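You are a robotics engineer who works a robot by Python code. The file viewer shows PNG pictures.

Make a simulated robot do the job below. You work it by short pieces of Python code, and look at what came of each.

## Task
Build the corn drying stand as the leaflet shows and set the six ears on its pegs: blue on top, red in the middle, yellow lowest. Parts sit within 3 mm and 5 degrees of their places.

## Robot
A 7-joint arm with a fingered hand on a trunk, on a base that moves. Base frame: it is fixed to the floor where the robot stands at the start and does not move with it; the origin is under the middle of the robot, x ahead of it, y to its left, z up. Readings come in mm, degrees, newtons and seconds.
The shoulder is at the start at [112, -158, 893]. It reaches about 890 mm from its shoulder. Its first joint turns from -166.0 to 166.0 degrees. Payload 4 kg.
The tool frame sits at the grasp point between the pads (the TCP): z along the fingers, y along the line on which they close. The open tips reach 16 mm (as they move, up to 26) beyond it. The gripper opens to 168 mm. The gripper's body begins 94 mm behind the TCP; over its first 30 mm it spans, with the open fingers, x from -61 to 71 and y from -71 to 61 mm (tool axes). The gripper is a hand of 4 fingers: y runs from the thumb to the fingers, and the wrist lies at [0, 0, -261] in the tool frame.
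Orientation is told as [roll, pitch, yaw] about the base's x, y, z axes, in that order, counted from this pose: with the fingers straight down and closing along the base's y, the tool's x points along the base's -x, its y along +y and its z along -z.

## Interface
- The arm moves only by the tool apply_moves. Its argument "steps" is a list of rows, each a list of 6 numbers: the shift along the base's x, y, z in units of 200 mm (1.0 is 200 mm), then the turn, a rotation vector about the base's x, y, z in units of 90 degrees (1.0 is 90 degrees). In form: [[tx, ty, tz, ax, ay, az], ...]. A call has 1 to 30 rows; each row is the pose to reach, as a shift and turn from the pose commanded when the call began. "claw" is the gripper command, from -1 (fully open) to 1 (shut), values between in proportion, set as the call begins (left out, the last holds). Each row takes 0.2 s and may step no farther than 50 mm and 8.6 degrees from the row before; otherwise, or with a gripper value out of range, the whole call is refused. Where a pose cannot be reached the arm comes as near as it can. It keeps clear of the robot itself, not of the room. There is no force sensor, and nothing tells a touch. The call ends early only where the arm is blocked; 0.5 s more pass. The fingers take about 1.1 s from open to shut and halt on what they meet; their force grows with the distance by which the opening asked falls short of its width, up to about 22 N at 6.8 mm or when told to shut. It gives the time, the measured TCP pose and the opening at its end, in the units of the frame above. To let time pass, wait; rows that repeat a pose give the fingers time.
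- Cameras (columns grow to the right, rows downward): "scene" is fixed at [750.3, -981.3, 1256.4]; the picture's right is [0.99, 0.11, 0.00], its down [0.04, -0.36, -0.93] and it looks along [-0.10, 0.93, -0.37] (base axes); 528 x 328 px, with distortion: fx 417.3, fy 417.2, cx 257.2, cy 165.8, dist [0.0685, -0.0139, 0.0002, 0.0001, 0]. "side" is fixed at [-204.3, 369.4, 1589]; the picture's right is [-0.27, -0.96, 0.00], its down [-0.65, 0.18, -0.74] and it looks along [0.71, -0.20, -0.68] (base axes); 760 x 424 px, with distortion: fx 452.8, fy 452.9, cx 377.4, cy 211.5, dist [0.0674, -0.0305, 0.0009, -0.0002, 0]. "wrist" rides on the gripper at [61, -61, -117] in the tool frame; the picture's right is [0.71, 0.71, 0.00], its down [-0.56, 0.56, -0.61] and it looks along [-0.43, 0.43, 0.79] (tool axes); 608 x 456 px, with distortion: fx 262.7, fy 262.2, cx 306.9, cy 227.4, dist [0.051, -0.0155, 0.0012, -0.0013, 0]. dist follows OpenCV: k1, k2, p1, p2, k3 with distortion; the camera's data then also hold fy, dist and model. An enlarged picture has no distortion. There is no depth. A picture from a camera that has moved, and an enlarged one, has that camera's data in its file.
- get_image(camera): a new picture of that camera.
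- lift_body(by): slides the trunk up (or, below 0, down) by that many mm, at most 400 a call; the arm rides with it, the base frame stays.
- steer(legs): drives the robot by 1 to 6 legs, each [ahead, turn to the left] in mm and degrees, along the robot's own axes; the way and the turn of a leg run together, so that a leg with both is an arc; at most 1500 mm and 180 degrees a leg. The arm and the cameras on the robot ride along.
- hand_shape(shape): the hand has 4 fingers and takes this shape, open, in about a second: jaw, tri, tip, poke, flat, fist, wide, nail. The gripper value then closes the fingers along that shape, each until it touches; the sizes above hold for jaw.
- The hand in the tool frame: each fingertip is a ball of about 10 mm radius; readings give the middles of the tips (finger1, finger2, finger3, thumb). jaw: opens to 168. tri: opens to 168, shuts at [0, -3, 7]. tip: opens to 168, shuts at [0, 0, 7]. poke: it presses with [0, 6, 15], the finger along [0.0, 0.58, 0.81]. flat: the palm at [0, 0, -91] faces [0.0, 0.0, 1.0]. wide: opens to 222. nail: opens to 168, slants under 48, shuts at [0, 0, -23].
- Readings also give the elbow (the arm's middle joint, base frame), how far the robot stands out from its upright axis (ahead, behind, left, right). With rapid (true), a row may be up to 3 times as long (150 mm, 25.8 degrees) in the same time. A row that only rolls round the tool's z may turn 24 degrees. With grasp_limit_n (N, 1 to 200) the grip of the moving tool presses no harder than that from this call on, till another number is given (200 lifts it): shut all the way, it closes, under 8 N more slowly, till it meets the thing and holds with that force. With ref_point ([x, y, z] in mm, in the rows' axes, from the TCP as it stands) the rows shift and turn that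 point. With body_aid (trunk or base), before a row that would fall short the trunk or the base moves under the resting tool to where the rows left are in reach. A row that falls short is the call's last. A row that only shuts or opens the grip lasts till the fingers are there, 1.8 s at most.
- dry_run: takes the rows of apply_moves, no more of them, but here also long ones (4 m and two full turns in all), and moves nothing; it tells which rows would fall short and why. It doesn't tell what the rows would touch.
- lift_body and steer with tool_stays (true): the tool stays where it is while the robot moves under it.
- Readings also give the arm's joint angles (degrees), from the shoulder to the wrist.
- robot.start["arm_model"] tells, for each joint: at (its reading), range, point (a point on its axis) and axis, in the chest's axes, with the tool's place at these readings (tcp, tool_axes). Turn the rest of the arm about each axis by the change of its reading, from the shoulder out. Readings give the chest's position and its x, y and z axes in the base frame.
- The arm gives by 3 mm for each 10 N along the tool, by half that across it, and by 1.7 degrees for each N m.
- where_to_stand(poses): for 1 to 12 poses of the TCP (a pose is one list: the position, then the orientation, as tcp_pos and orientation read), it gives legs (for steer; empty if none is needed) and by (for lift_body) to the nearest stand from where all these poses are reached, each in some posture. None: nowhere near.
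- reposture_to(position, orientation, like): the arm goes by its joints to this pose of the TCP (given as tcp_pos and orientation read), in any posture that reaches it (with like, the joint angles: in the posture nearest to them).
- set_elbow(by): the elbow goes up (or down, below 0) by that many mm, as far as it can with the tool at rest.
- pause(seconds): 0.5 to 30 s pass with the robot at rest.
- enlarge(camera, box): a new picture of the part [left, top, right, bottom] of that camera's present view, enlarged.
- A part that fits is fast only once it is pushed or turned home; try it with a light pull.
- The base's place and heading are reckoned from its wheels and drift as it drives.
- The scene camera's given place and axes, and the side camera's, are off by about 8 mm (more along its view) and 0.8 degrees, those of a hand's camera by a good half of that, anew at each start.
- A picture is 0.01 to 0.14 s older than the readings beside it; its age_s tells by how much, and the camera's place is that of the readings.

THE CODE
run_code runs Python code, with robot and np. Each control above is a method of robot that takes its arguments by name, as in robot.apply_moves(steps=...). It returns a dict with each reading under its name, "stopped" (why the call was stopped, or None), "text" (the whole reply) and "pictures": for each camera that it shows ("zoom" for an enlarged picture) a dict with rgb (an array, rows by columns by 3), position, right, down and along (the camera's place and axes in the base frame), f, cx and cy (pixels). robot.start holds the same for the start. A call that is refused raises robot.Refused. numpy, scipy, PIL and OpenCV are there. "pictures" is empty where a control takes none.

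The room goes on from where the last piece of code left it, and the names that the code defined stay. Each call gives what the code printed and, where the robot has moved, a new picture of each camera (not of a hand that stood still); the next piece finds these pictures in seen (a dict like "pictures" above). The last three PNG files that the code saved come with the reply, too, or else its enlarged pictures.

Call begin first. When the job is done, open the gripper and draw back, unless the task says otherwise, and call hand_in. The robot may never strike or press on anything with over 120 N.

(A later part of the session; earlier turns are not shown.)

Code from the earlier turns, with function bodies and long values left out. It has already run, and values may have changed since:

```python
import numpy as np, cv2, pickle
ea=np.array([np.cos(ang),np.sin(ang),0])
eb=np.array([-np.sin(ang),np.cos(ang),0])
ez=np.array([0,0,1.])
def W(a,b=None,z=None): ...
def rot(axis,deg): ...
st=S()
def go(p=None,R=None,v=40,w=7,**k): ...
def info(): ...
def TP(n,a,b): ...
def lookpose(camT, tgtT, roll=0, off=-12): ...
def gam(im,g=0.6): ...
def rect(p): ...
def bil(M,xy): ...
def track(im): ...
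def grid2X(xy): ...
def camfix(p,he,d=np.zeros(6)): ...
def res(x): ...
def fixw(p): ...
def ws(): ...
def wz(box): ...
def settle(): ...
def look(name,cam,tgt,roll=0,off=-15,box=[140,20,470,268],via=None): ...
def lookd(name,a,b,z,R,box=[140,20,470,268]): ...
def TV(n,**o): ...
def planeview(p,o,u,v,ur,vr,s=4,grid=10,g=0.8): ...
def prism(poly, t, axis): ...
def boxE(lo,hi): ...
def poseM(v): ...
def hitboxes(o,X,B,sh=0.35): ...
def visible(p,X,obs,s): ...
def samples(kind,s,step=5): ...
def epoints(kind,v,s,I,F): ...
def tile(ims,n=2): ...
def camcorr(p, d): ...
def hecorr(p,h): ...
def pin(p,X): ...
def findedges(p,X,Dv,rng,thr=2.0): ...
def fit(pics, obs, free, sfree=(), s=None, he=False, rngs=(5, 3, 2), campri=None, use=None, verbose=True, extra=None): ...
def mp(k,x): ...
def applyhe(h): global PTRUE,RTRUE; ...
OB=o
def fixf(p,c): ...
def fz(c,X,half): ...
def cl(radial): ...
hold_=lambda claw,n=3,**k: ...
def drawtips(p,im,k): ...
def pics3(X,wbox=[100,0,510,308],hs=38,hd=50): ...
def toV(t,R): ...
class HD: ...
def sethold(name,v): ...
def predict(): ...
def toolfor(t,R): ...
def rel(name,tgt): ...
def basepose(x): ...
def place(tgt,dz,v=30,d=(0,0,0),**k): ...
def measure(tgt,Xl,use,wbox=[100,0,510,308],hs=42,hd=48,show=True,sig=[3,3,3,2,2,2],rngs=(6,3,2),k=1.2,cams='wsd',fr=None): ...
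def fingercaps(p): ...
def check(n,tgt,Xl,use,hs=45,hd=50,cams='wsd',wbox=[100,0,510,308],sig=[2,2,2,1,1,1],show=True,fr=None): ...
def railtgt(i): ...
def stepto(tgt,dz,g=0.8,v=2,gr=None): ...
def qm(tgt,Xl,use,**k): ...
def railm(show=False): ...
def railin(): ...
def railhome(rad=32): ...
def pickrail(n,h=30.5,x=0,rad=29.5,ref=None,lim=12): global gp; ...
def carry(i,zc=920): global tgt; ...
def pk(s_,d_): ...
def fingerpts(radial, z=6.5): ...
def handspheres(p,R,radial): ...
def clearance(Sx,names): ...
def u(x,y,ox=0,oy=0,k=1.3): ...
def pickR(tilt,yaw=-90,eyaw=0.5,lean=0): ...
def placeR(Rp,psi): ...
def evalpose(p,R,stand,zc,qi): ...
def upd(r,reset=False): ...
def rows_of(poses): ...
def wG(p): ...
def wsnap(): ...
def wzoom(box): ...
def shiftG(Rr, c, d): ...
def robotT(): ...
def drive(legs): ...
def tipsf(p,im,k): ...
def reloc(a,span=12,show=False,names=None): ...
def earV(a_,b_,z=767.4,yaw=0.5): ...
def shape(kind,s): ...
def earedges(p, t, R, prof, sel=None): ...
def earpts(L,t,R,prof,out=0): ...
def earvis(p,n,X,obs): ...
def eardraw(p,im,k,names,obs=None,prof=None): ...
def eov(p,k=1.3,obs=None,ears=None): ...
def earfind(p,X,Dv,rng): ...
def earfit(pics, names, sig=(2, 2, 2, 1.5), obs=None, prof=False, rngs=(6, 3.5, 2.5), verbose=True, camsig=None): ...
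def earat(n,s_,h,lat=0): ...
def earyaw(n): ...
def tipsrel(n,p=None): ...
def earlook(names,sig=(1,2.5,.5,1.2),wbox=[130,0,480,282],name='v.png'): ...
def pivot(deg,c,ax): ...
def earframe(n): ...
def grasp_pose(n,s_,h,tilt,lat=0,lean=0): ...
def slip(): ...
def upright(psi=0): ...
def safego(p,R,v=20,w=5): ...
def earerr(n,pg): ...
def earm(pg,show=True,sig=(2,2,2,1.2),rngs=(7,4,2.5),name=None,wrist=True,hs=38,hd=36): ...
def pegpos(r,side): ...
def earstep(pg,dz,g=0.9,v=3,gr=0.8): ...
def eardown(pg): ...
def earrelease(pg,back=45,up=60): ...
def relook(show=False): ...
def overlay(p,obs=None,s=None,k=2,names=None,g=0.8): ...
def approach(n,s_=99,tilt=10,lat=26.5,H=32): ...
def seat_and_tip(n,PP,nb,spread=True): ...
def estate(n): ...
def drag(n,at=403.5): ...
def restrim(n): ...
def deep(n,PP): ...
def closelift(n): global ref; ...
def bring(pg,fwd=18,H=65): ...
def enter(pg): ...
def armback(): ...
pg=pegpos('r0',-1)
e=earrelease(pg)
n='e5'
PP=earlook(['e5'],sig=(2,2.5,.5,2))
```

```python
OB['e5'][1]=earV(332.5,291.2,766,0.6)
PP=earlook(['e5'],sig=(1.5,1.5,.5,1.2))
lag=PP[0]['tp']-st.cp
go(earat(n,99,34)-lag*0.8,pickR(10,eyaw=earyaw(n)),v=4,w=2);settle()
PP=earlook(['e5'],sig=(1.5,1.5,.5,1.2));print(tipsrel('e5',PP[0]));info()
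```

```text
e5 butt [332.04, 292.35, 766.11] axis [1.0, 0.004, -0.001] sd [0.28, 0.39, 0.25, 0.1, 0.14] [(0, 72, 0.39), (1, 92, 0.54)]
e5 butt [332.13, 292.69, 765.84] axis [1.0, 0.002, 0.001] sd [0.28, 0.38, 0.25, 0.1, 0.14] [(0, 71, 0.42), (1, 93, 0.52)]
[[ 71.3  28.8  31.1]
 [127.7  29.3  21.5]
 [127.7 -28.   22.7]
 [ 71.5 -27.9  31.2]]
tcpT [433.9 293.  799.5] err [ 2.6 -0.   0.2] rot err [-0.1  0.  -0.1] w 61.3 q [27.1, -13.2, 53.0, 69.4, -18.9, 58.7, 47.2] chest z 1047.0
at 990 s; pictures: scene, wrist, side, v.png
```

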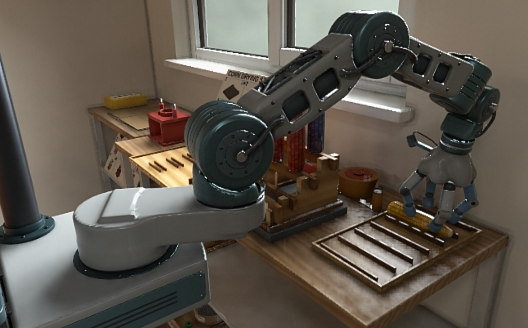

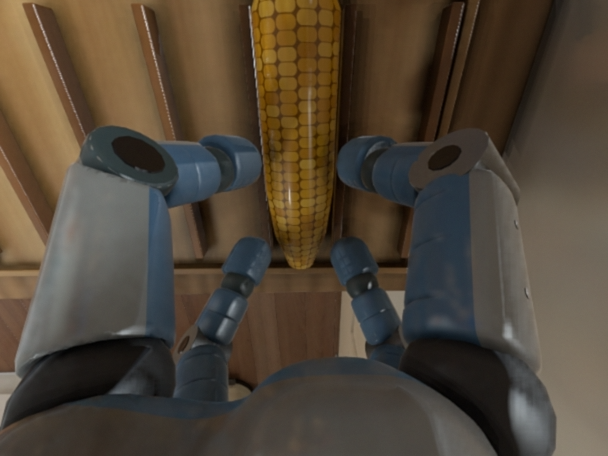

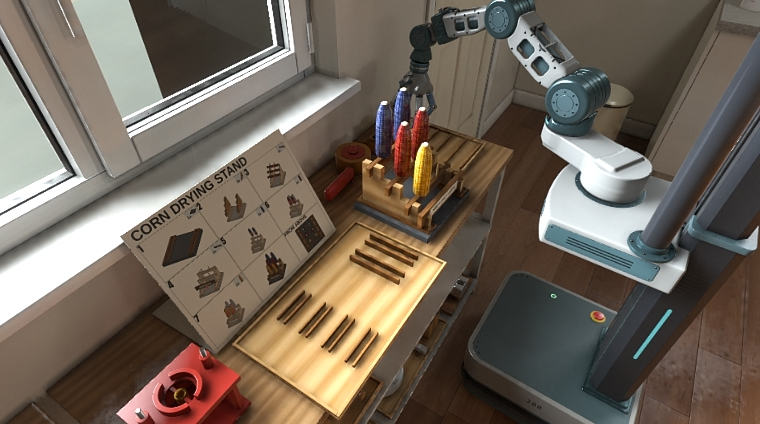

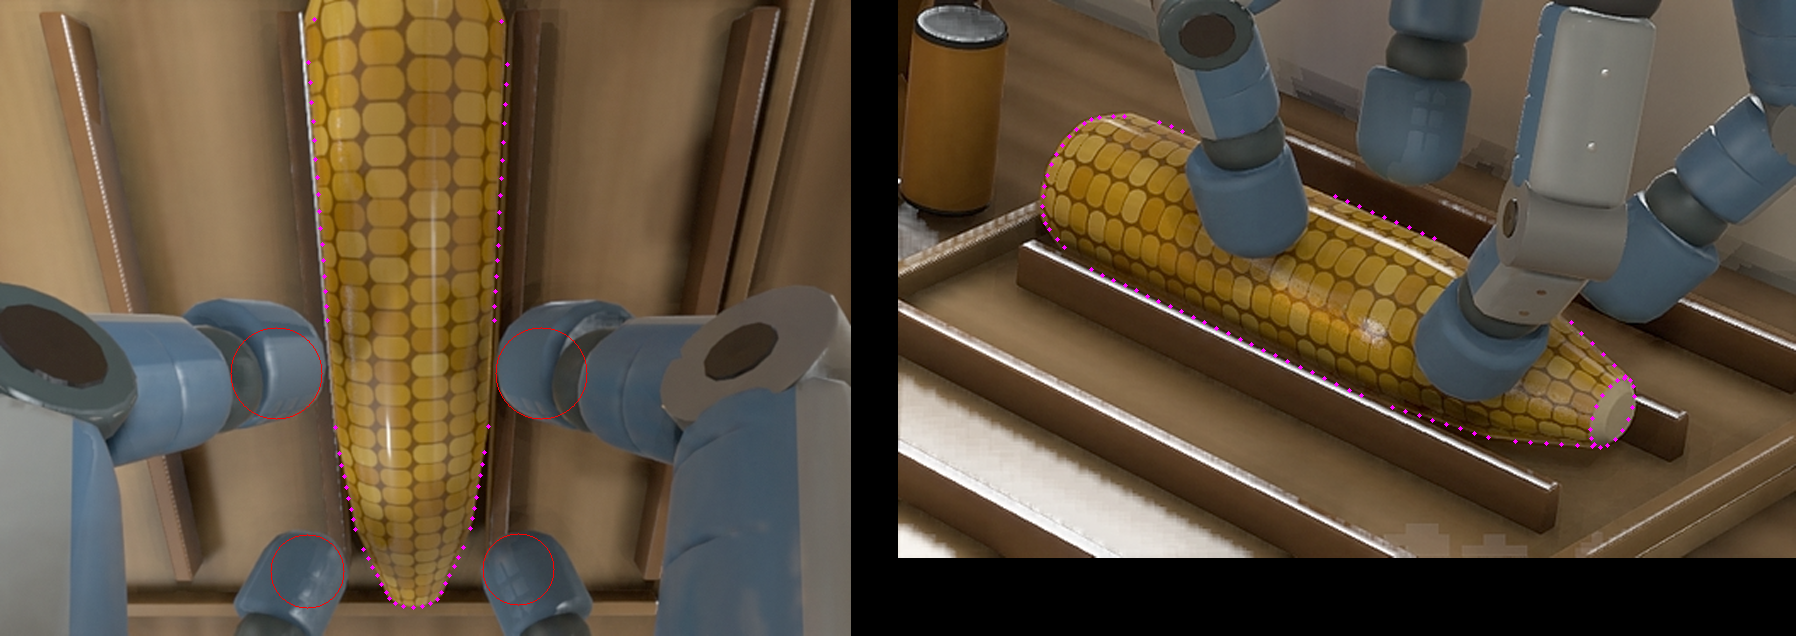

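```python
go(st.cp-ea*1.0,v=2)
tr=seat_and_tip(n,PP,[],spread=False);info();r=estate(n)
```

```text
lag [-0.5  0.4  1. ]
[[ 68.4  28.4  15.2]
 [124.9  28.9   5.6]
 [125.  -28.3   6.7]
 [ 68.8 -28.4  15.3]]
lag [0.2 1.2 1.5]
[[ 72.1  26.2  16.3]
 [120.8  26.    6.9]
 [120.4 -22.6   7.6]
 [ 76.  -21.2  15.8]]
e5 butt [327.47, 294.37, 764.97] axis [0.991, -0.014, 0.131] sd [0.34, 0.46, 0.3, 0.16, 0.15] [(0, 41, 0.98), (1, 82, 0.31)]
[[ 73.5  24.6  17.1]
 [122.2  25.3   7.8]
 [122.6 -23.4   8.3]
 [ 77.9 -22.8  16. ]] 50.8
tcpT [424.7 292.3 795. ] err [ 0.4 -0.3  1.1] rot err [ 0.2  0.7 -0.1] w 50.8 q [25.6, -18.0, 50.2, 74.4, -4.7, 55.6, 41.3] chest z 1046.9
state (array([327.5, 294.4, 765. ]), np.float64(7.51033255209062), np.float64(-0.7957651547605609))
at 999 s; pictures: scene, wrist, side, v.png
```

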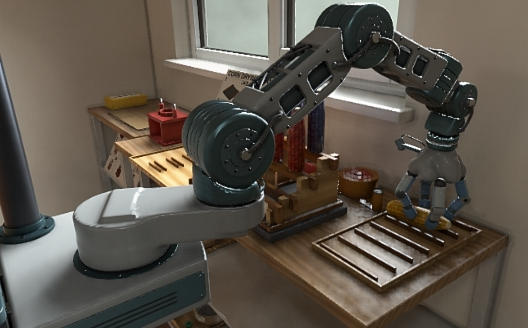

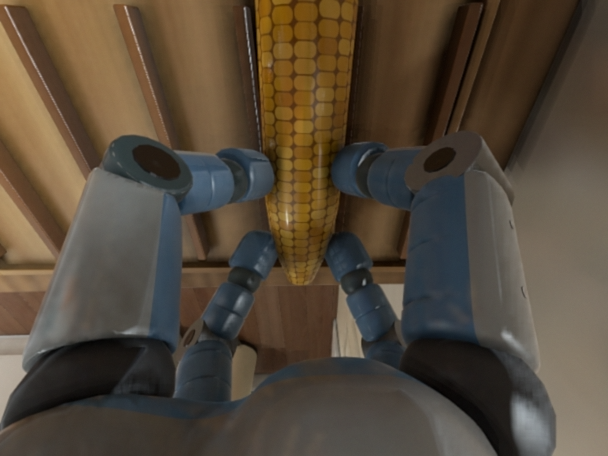

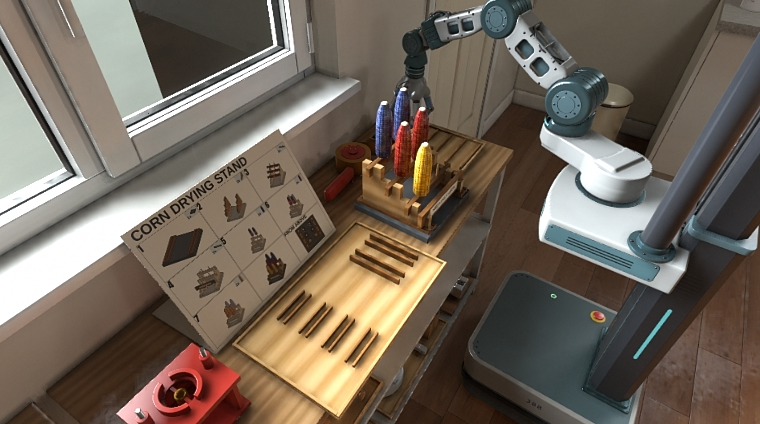

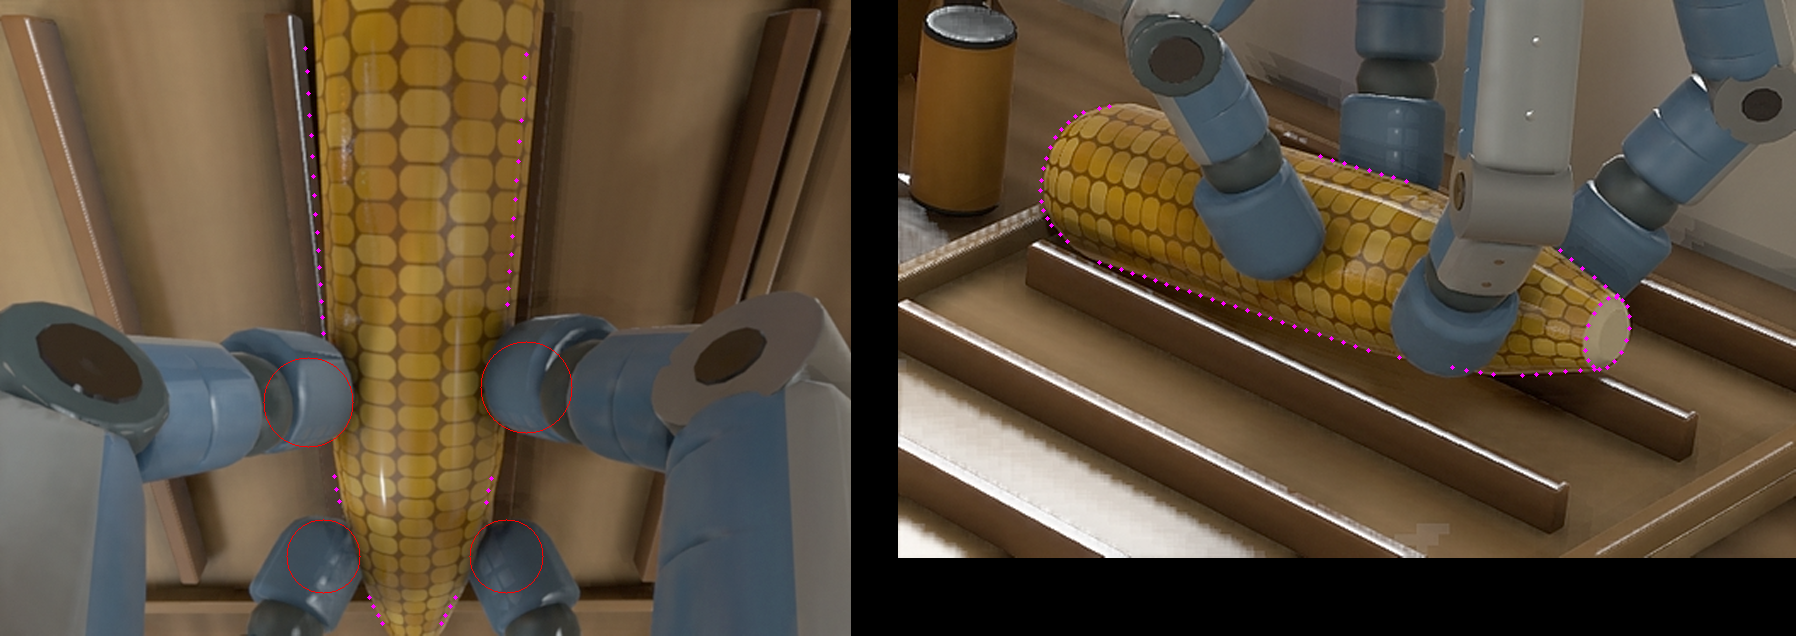

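```python
t_,F=earframe(n);t,R=poseM(OB[n][1]);Rr=rot(ez,-0.8);c=t_+F@[130,0,0]
OB[n][1]=toV(c+Rr@(t-c),Rr@R)
PP=earlook([n],sig=(1.5,1.5,1.5,1.5));sethold(n,OB[n][1]);r=estate(n)
t_,F=earframe(n);go(*pivot(0.43-earyaw(n),t_+F@[90,0,0],ez),v=3,w=1);predict()
t_,F=earframe(n);go(*pivot(-0.5,t_+F@[10,0,-21],F[:,1]),v=2,w=1);settle();predict()
r=drag(n)
```

```text
e5 butt [327.09, 295.76, 764.46] axis [0.991, -0.024, 0.133] sd [0.34, 0.47, 0.3, 0.14, 0.15] [(0, 44, 0.74), (1, 80, 0.42)]
state (array([327.1, 295.8, 764.5]), np.float64(7.636194754129527), np.float64(-1.385125383409269))
e5 butt [361.02, 292.92, 764.0] axis [0.989, 0.009, 0.145] sd [0.31, 0.47, 0.3, 0.15, 0.14] [(0, 43, 0.67), (1, 81, 0.48)]
state (array([361. , 292.9, 764. ]), np.float64(8.364800997895257), np.float64(0.49792105306380735))
e5 butt [403.12, 294.22, 763.34] axis [0.989, 0.003, 0.15] sd [0.28, 0.47, 0.3, 0.14, 0.15] [(0, 44, 0.42), (1, 80, 0.54)]
state (array([403.1, 294.2, 763.3]), np.float64(8.598147136440234), np.float64(0.18278491787243292))
[[ 73.7  22.8  17.1]
 [122.3  24.1   7.3]
 [122.7 -23.5   7.8]
 [ 78.8 -24.6  16. ]]
tcpT [500.7 292.9 796.5] err [-0.2 -0.5  1.8] rot err [ 0.2  0.8 -0.3] w 50.7 q [28.6, -13.6, 54.2, 66.7, -4.3, 59.6, 31.9] chest z 1046.9
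at 1009 s; pictures: scene, wrist, side, v.png
```

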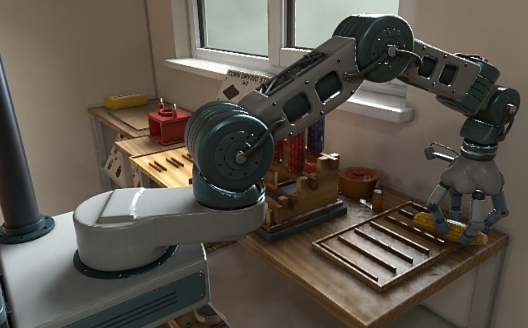

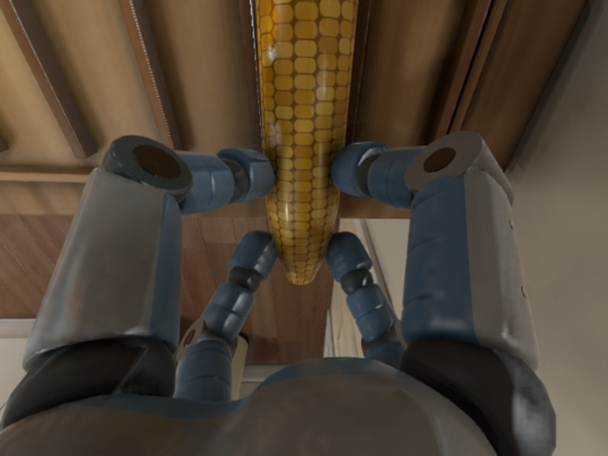

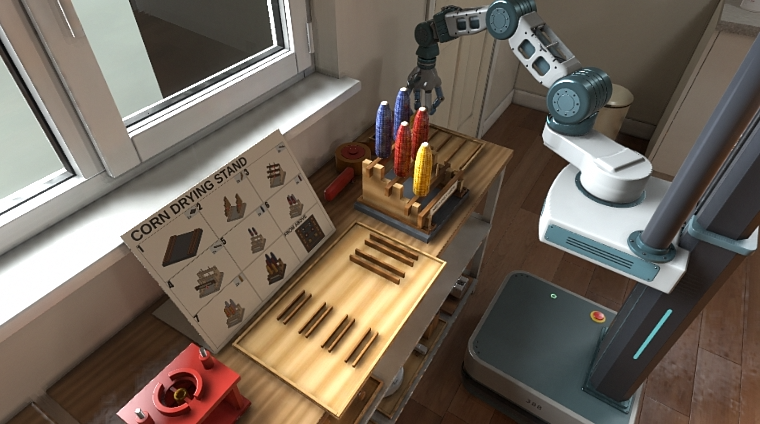

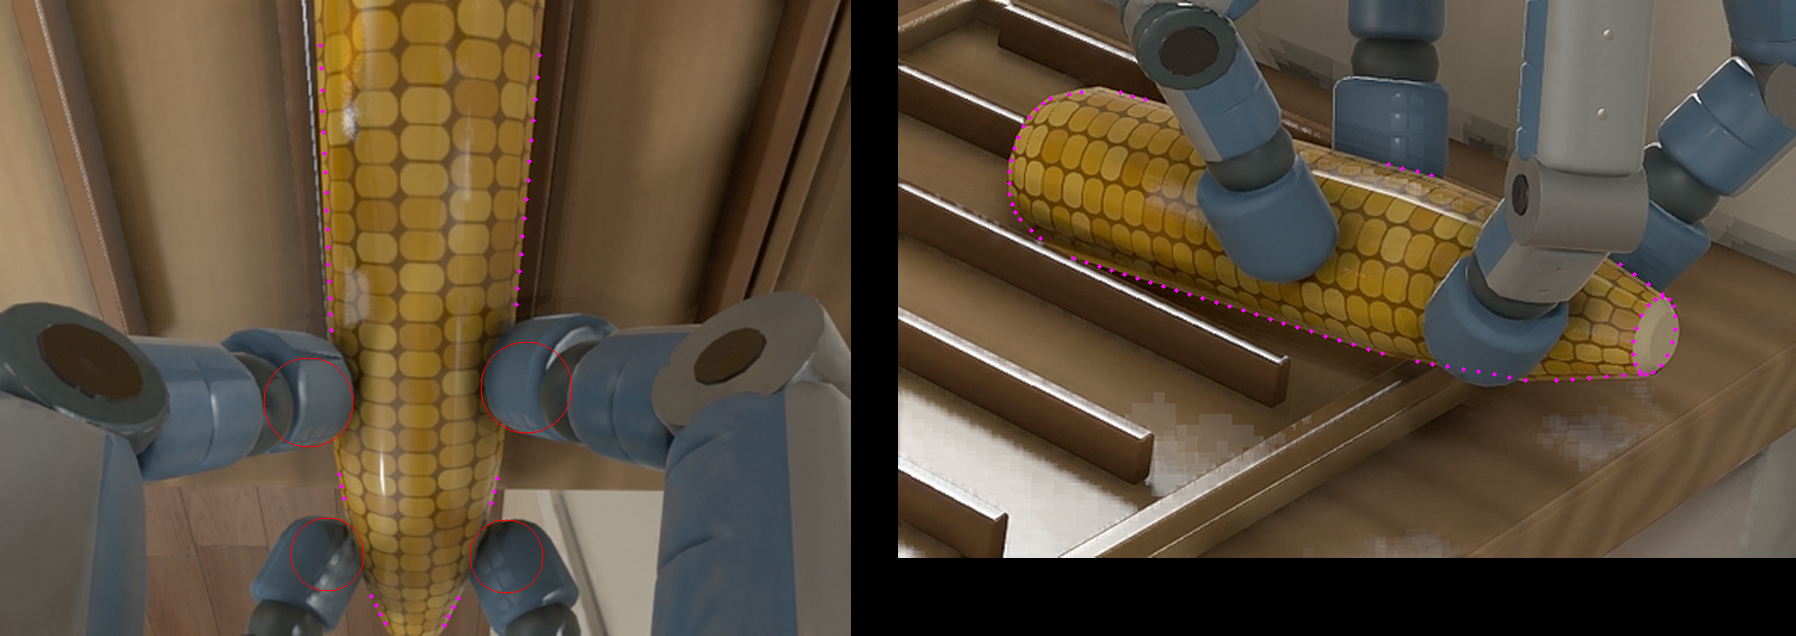

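```python
PP=restrim(n);assert 4.6<estate(n)[1]<6.3
tr=deep(n,PP)
```

```text
state (array([403.1, 294.2, 763.3]), np.float64(8.598147136440234), np.float64(0.18278491787243292))
e5 butt [404.9, 294.49, 763.46] axis [0.995, 0.003, 0.104] sd [0.28, 0.45, 0.29, 0.1, 0.14] [(0, 65, 0.31), (1, 82, 0.49)]
[[ 67.2  29.   16.7]
 [128.3  29.7   5.6]
 [130.7 -31.7   5.5]
 [ 69.5 -33.9  15.7]]
state (array([404.9, 294.5, 763.5]), np.float64(5.9417466277883815), np.float64(0.14421724250630624))
state (array([404.9, 294.5, 763.5]), np.float64(5.9417466277883815), np.float64(0.14421724250630624))
e5 butt [404.69, 294.74, 763.43] axis [0.995, 0.003, 0.102] sd [0.27, 0.42, 0.27, 0.12, 0.15] [(0, 54, 0.48), (1, 75, 0.59)]
[[ 64.   32.    1.1]
 [126.   30.3  -0.9]
 [126.2 -31.8  -0.3]
 [ 63.7 -31.1   1.6]]
tcpT [499.8 296.  781.2] err [1.  1.2 1.8] rot err [-0.   0.5 -0.4] w 70.7 q [29.8, -20.3, 55.3, 68.5, 7.0, 55.4, 30.0] chest z 1050.0
at 1015 s; pictures: scene, wrist, side, v.png
```

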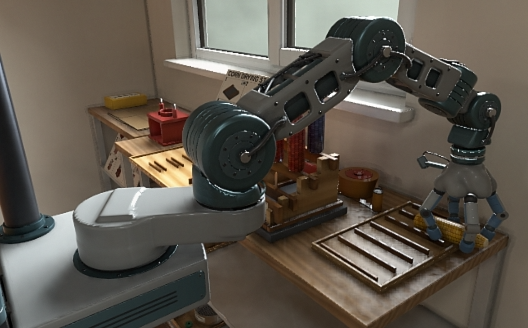

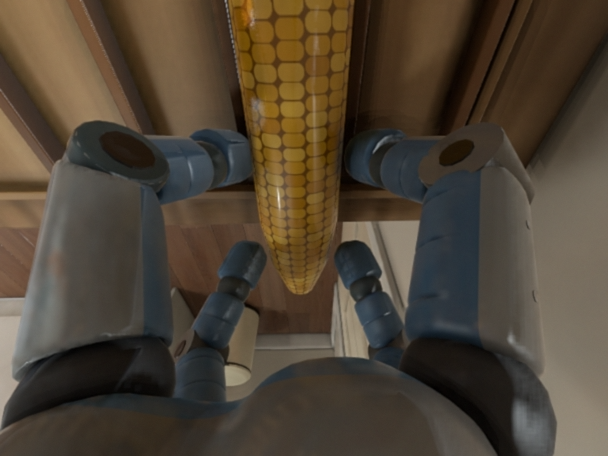

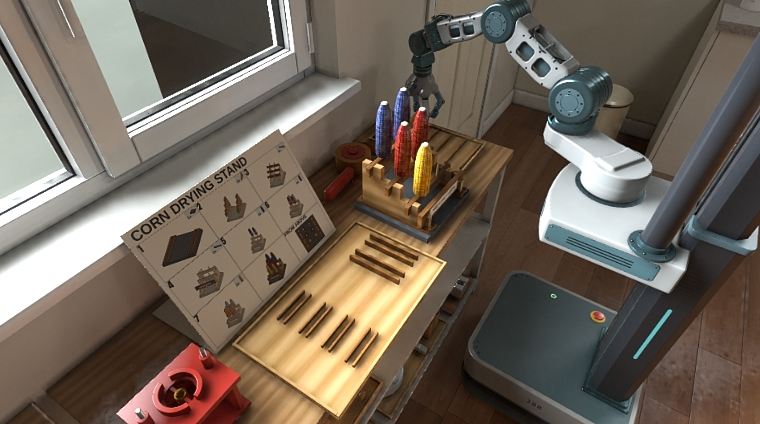

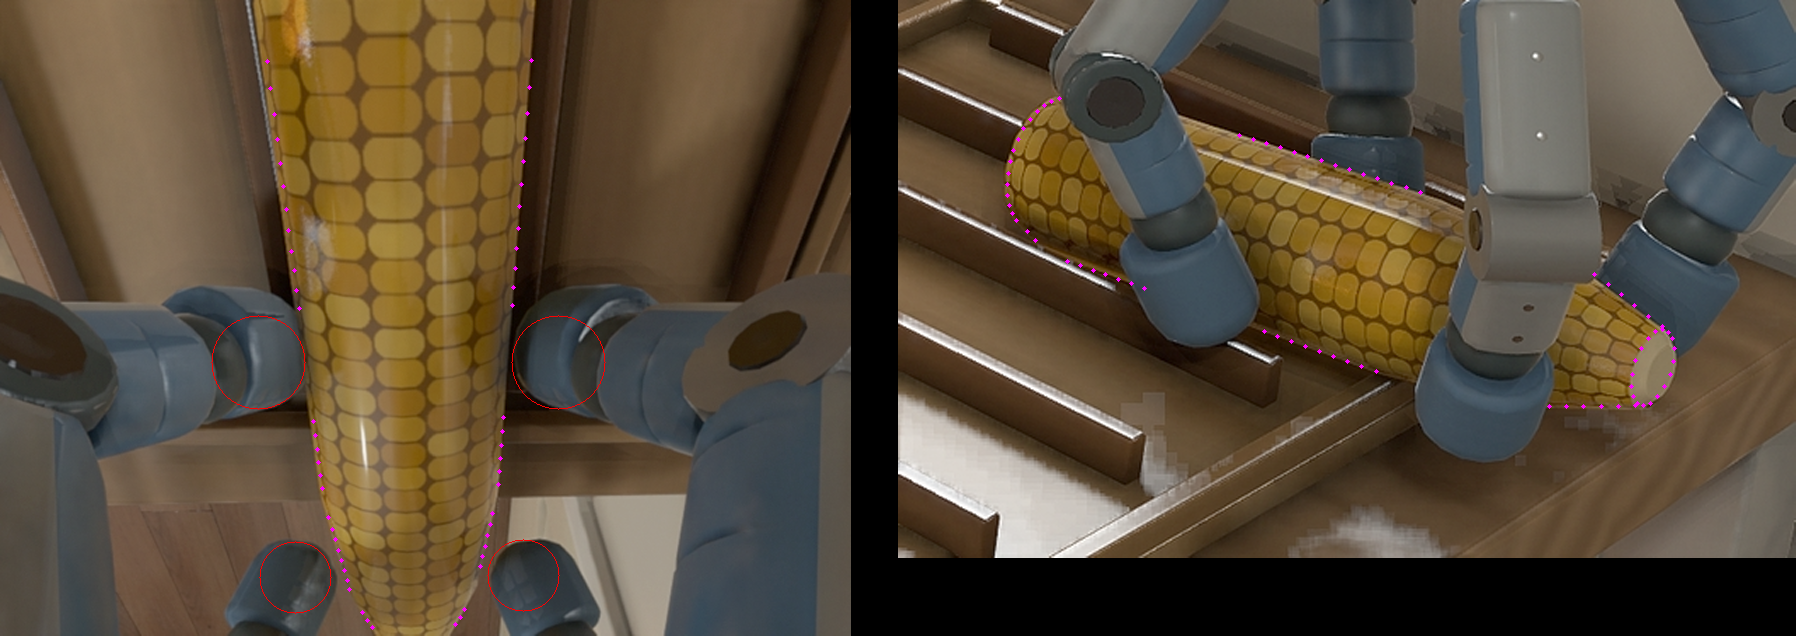

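```python
go(st.cp+ez*0.8,v=1);settle()
closelift(n)
safego(W(455,250,890),st.cR,v=20);slip()
drive([[-160,0]]);predict();info();slip()
```

```text
pred [404.7 294.7 771.4]
e5 butt [403.88, 295.91, 772.62] axis [0.995, 0.002, 0.1] sd [0.3, 0.49, 0.3, 0.16, 0.13] [(0, 37, 1.01), (1, 76, 0.27)]
[[ 70.5  27.6   0.3]
 [120.7  25.2  -0.5]
 [120.5 -24.3  -0.9]
 [ 70.1 -25.8   0.9]]
tcpT [500.3 295.4 787.8] err [ 1.5  0.6 -0.4] rot err [ 0.1  0.3 -0.4] w 58.5 q [29.7, -20.3, 54.3, 68.5, 7.5, 56.2, 29.6] chest z 1050.0
state (array([403.9, 295.9, 772.6]), np.float64(5.715638987076297), np.float64(0.1024739797704493))
slip px [(-2, -1, 0.96), (-1, -1, 0.86)] w 57.7
robot [ 308.2 -550.4   89.8] [713.0, 255.0, 267.0, 267.0]
tcpT [457.8  91.3 889.7] err [0. 0. 0.] rot err [0. 0. 0.] w 57.9 q [29.8, -25.6, 32.9, 84.4, 9.0, 62.0, 33.0] chest z 1049.1
slip px [(-2, -1, 0.93), (-1, -1, 0.71)] w 57.9
at 1028 s; pictures: scene, wrist, side, v.png
```

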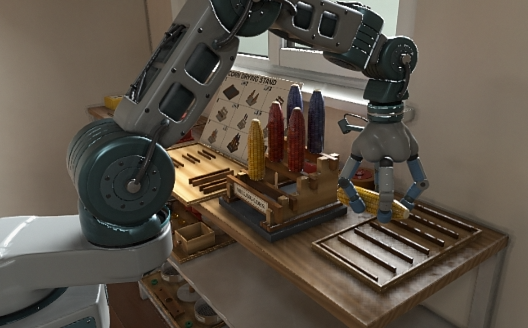

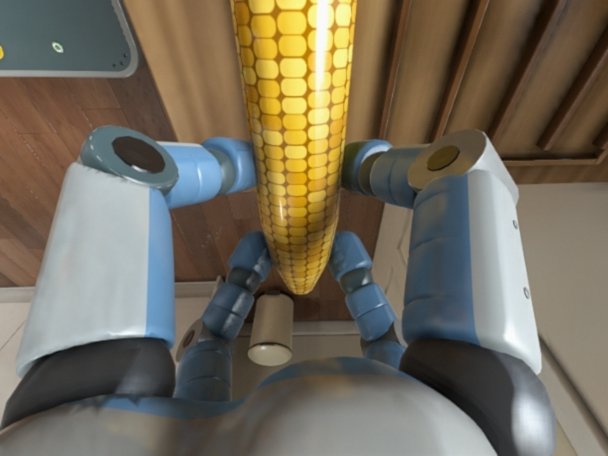

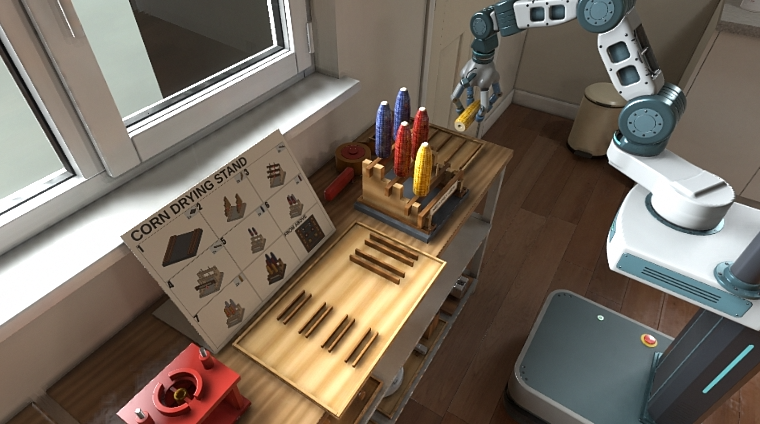

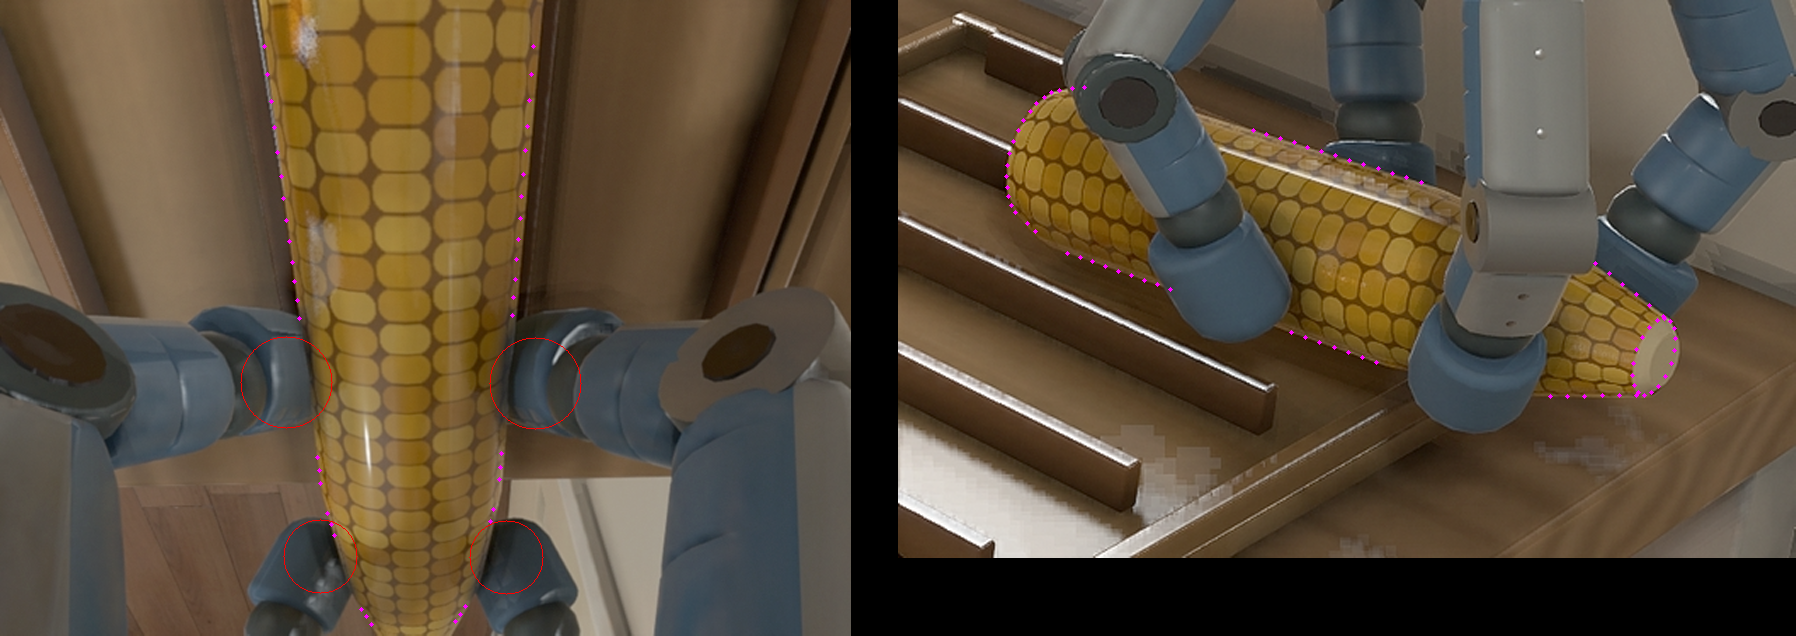

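```python
pg=pegpos('r0',1)
Ru=upright();pT,RTl=toolfor(pg+[0,0,60],Ru)
HD.t=HD.t+RTl.T@(ea*1.2-eb*2.5-ez*1.5)   # the offset seen on the last three ears
e=bring(pg,fwd=12)
```

```text
slip px [(-3, -2, 0.96), (-2, -1, 0.92)] w 58.5
tcpT [174.9  56.3 982.1] err [-0.8 -0.5 -0.8] rot err [ 0.1 -0.1  0.1] w 58.5 q [70.8, -133.2, 53.6, 100.2, 75.7, -24.2, 15.3] chest z 1052.2
e5 butt [176.98, 57.74, 883.56] axis [0.004, -0.006, 1.0] sd [0.22, 0.14, 0.19, 0.17, 0.15] [(0, 47, 0.82), (1, 68, 0.55), (2, 37, 1.42)]
ERR a,b,z,tilt_a,tilt_b [1.32, -2.65, 58.16, 0.2, -0.34]
at 1045 s; pictures: scene, wrist, side, v.png
```

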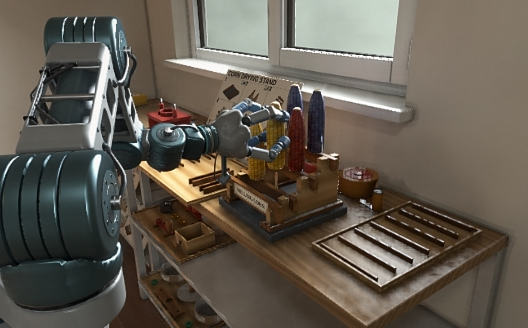

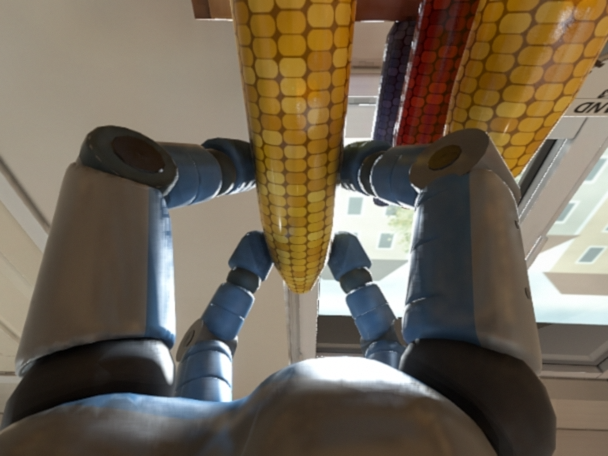

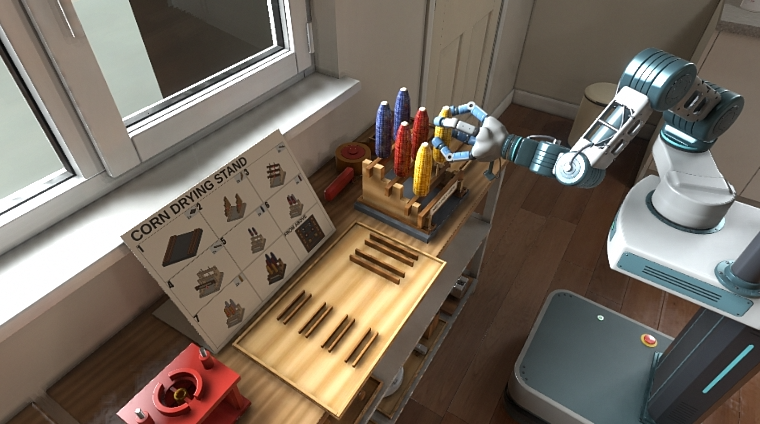

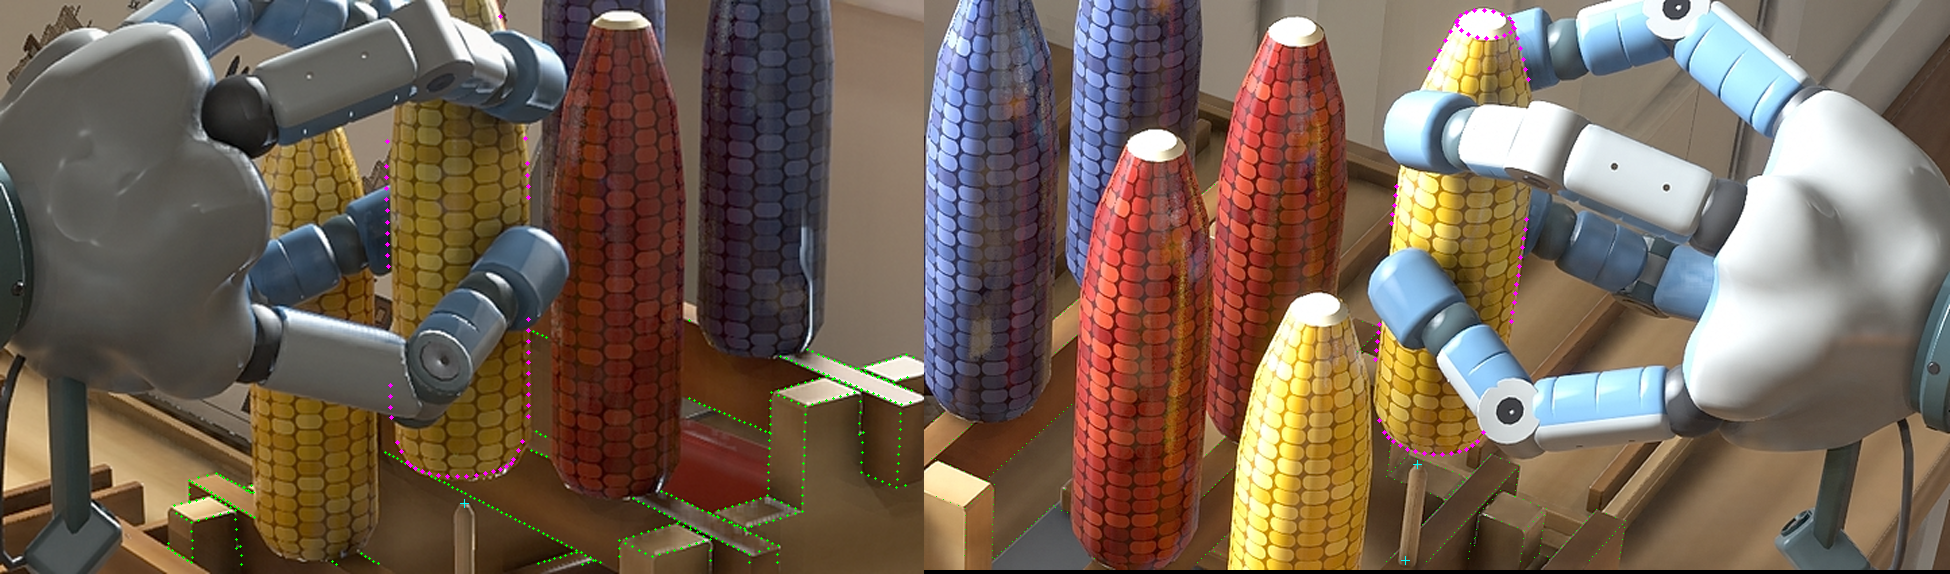

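```python
earstep(pg,47,v=4);e=earm(pg,rngs=(5,3,2.5));info()
```

```text
e5 butt [176.68, 60.4, 872.07] axis [0.007, -0.004, 1.0] sd [0.21, 0.14, 0.21, 0.18, 0.17] [(0, 44, 0.71), (1, 56, 0.53), (2, 29, 0.99)]
ERR a,b,z,tilt_a,tilt_b [1.02, 0.01, 46.67, 0.41, -0.2]
tcpT [173.9  59.2 972.4] err [-0.4 -0.6  0.7] rot err [0.4 0.1 0.2] w 58.7 q [70.3, -132.5, 55.8, 99.1, 76.0, -24.7, 16.4] chest z 1052.2
at 1047 s; pictures: scene, wrist, side, v.png
```

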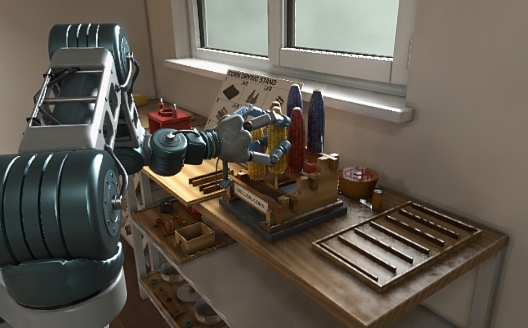

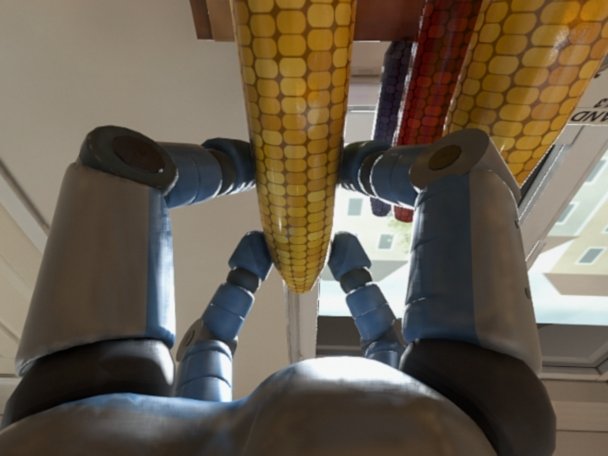

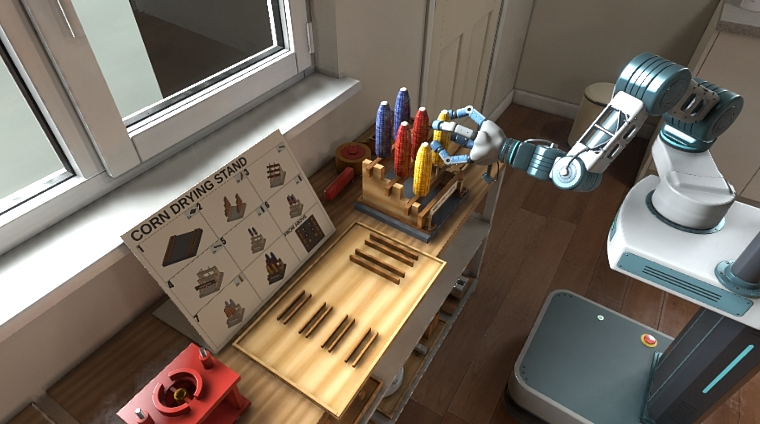

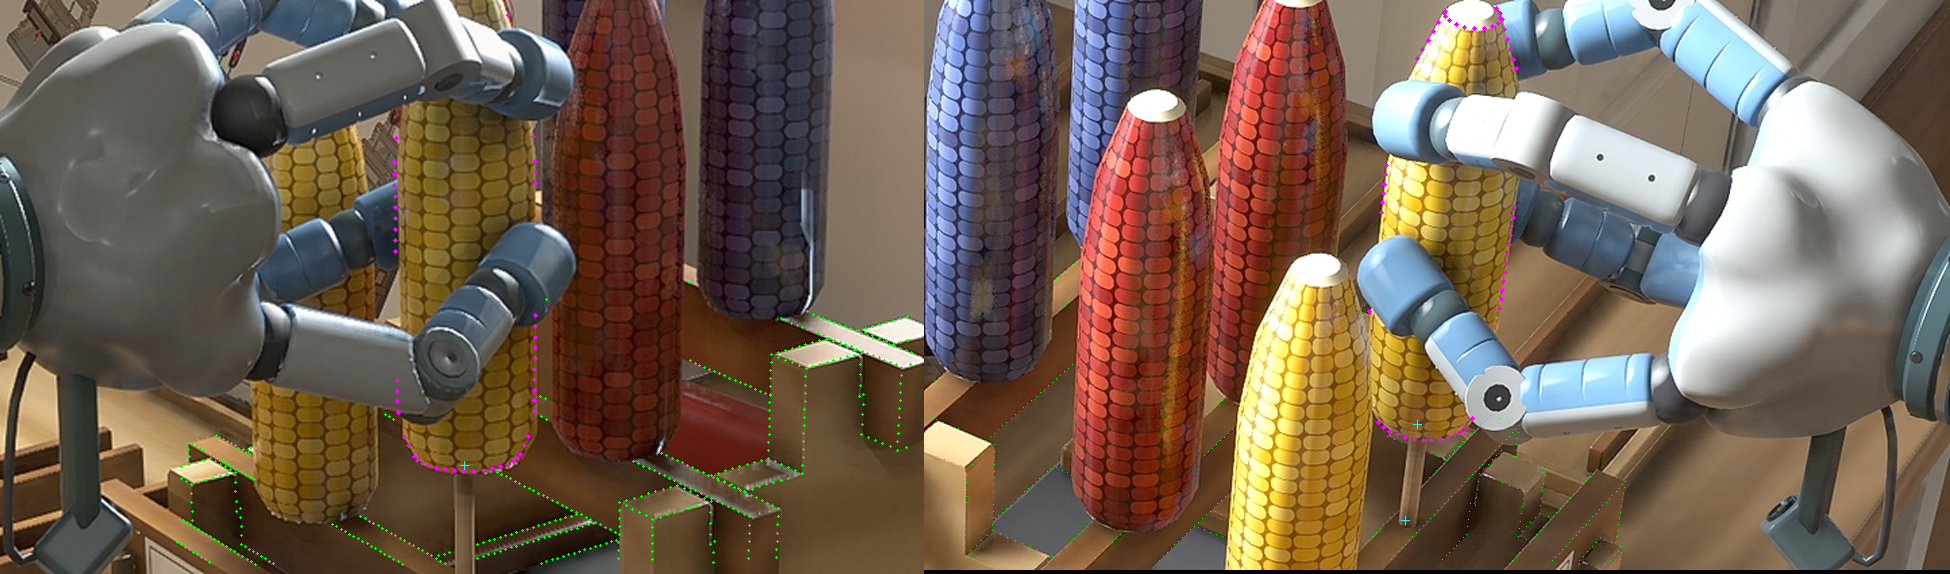

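```python
earstep(pg,44,g=0.8,v=2);e=earm(pg,rngs=(5,3,2.5),show=False)
assert np.hypot(e[0],e[1])<1.5,e
earstep(pg,36,g=0.5,v=2);e=earm(pg,rngs=(5,3,2.5),show=False);info()
assert e[2]<37.8 and np.hypot(e[0],e[1])<1.8,e
e=eardown(pg)
```

```text
e5 butt [175.96, 60.15, 869.27] axis [-0.004, 0.001, 1.0] sd [0.21, 0.14, 0.21, 0.17, 0.17] [(0, 44, 0.75), (1, 56, 0.42), (2, 27, 0.64)]
ERR a,b,z,tilt_a,tilt_b [0.3, -0.24, 43.87, -0.21, 0.05]
e5 butt [176.09, 61.05, 862.09] axis [-0.009, -0.004, 1.0] sd [0.19, 0.14, 0.17, 0.15, 0.16] [(0, 45, 0.41), (1, 63, 0.57), (2, 28, 0.45)]
ERR a,b,z,tilt_a,tilt_b [0.43, 0.66, 36.69, -0.51, -0.26]
tcpT [173.6  59.5 960.1] err [ 0.6 -0.5 -1.1] rot err [ 0.3 -0.2  0.3] w 58.7 q [69.6, -132.1, 57.5, 98.2, 76.3, -24.5, 16.8] chest z 1052.2
e5 butt [176.22, 61.06, 848.81] axis [-0.005, -0.005, 1.0] sd [0.2, 0.15, 0.18, 0.16, 0.16] [(0, 45, 0.5), (1, 61, 0.56), (2, 30, 0.72)]
ERR a,b,z,tilt_a,tilt_b [0.56, 0.67, 23.41, -0.26, -0.31]
e5 butt [175.36, 61.34, 835.77] axis [-0.0, -0.007, 1.0] sd [0.21, 0.16, 0.19, 0.16, 0.17] [(0, 46, 0.52), (1, 60, 0.66), (2, 32, 0.49)]
ERR a,b,z,tilt_a,tilt_b [-0.3, 0.95, 10.37, -0.0, -0.38]
e5 butt [174.92, 60.03, 827.64] axis [0.001, -0.0, 1.0] sd [0.23, 0.17, 0.21, 0.17, 0.17] [(0, 45, 0.46), (1, 59, 0.78), (2, 36, 0.59)]
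ERR a,b,z,tilt_a,tilt_b [-0.74, -0.36, 2.23, 0.03, -0.01]
e5 butt [175.0, 60.16, 825.98] axis [0.006, -0.007, 1.0] sd [0.24, 0.17, 0.22, 0.17, 0.16] [(0, 47, 0.7), (1, 59, 0.73), (2, 36, 0.56)]
ERR a,b,z,tilt_a,tilt_b [-0.65, -0.23, 0.58, 0.34, -0.41]
tcpT [172.3  59.3 925.7] err [-1.3 -0.4  1.4] rot err [0.4 0.2 0.3] w 58.7 q [69.1, -131.9, 64.0, 95.5, 77.8, -25.0, 21.6] chest z 1052.2
slip px [(-2, -3, 0.94), (-2, -2, 0.89)] w 58.7
at 1060 s; pictures: scene, wrist, side, v.png
```

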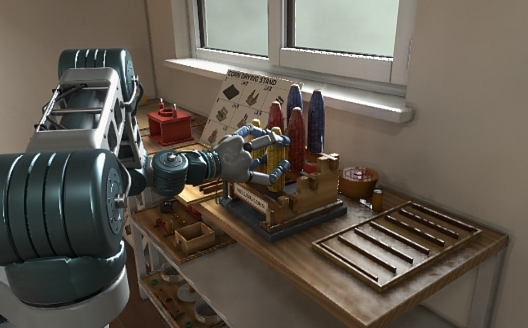

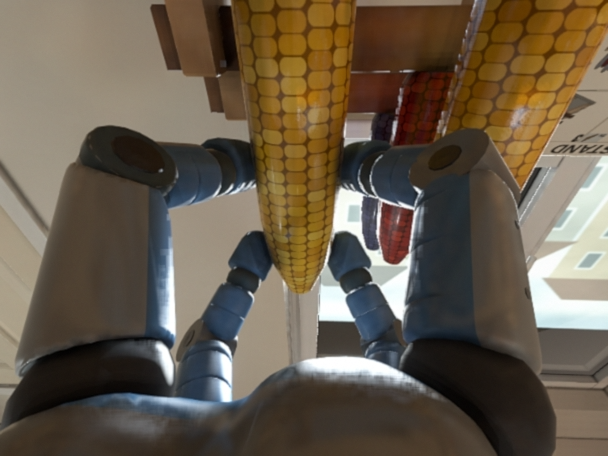

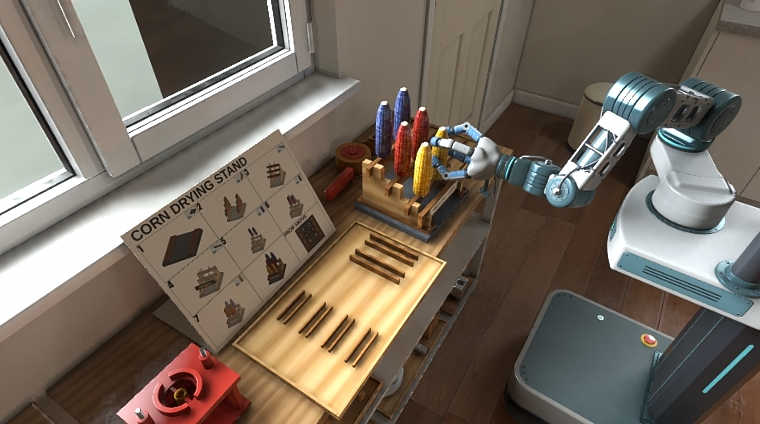

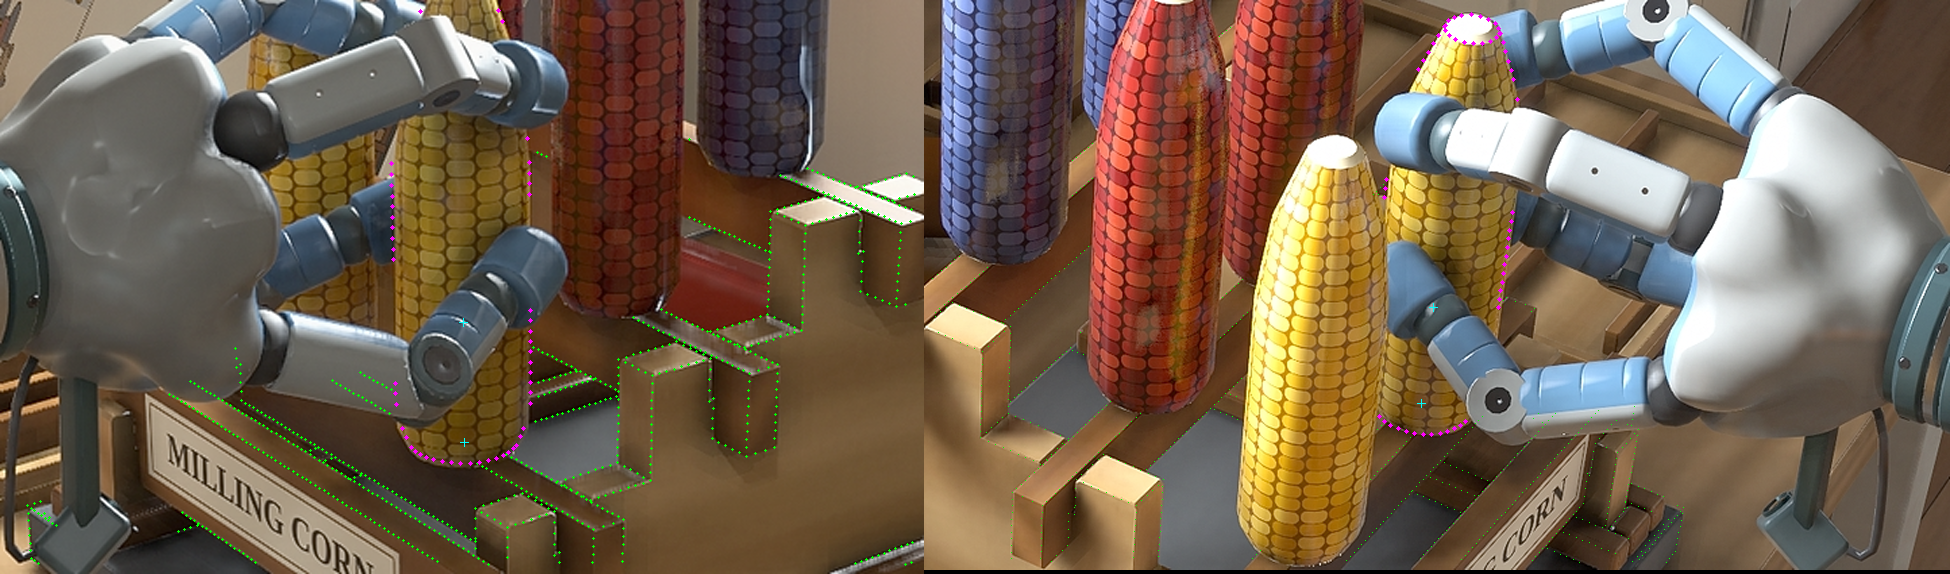

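```python
e=earrelease(pg);info()
```

```text
e5 butt [174.51, 60.72, 825.45] axis [0.011, -0.012, 1.0] sd [0.16, 0.11, 0.17, 0.18, 0.11] [(0, 101, 0.3), (1, 86, 0.54)]
ERR a,b,z,tilt_a,tilt_b [-1.15, 0.33, 0.05, 0.6, -0.67]
tcpT [172.1  -0.5 992.6] err [-1.5 -0.2  0.3] rot err [-0.   0.1 -0. ] w 84.1 q [61.4, -136.4, 47.3, 116.8, 83.6, -14.1, 28.1] chest z 1052.2
at 1070 s; pictures: scene, wrist, side, v.png
```

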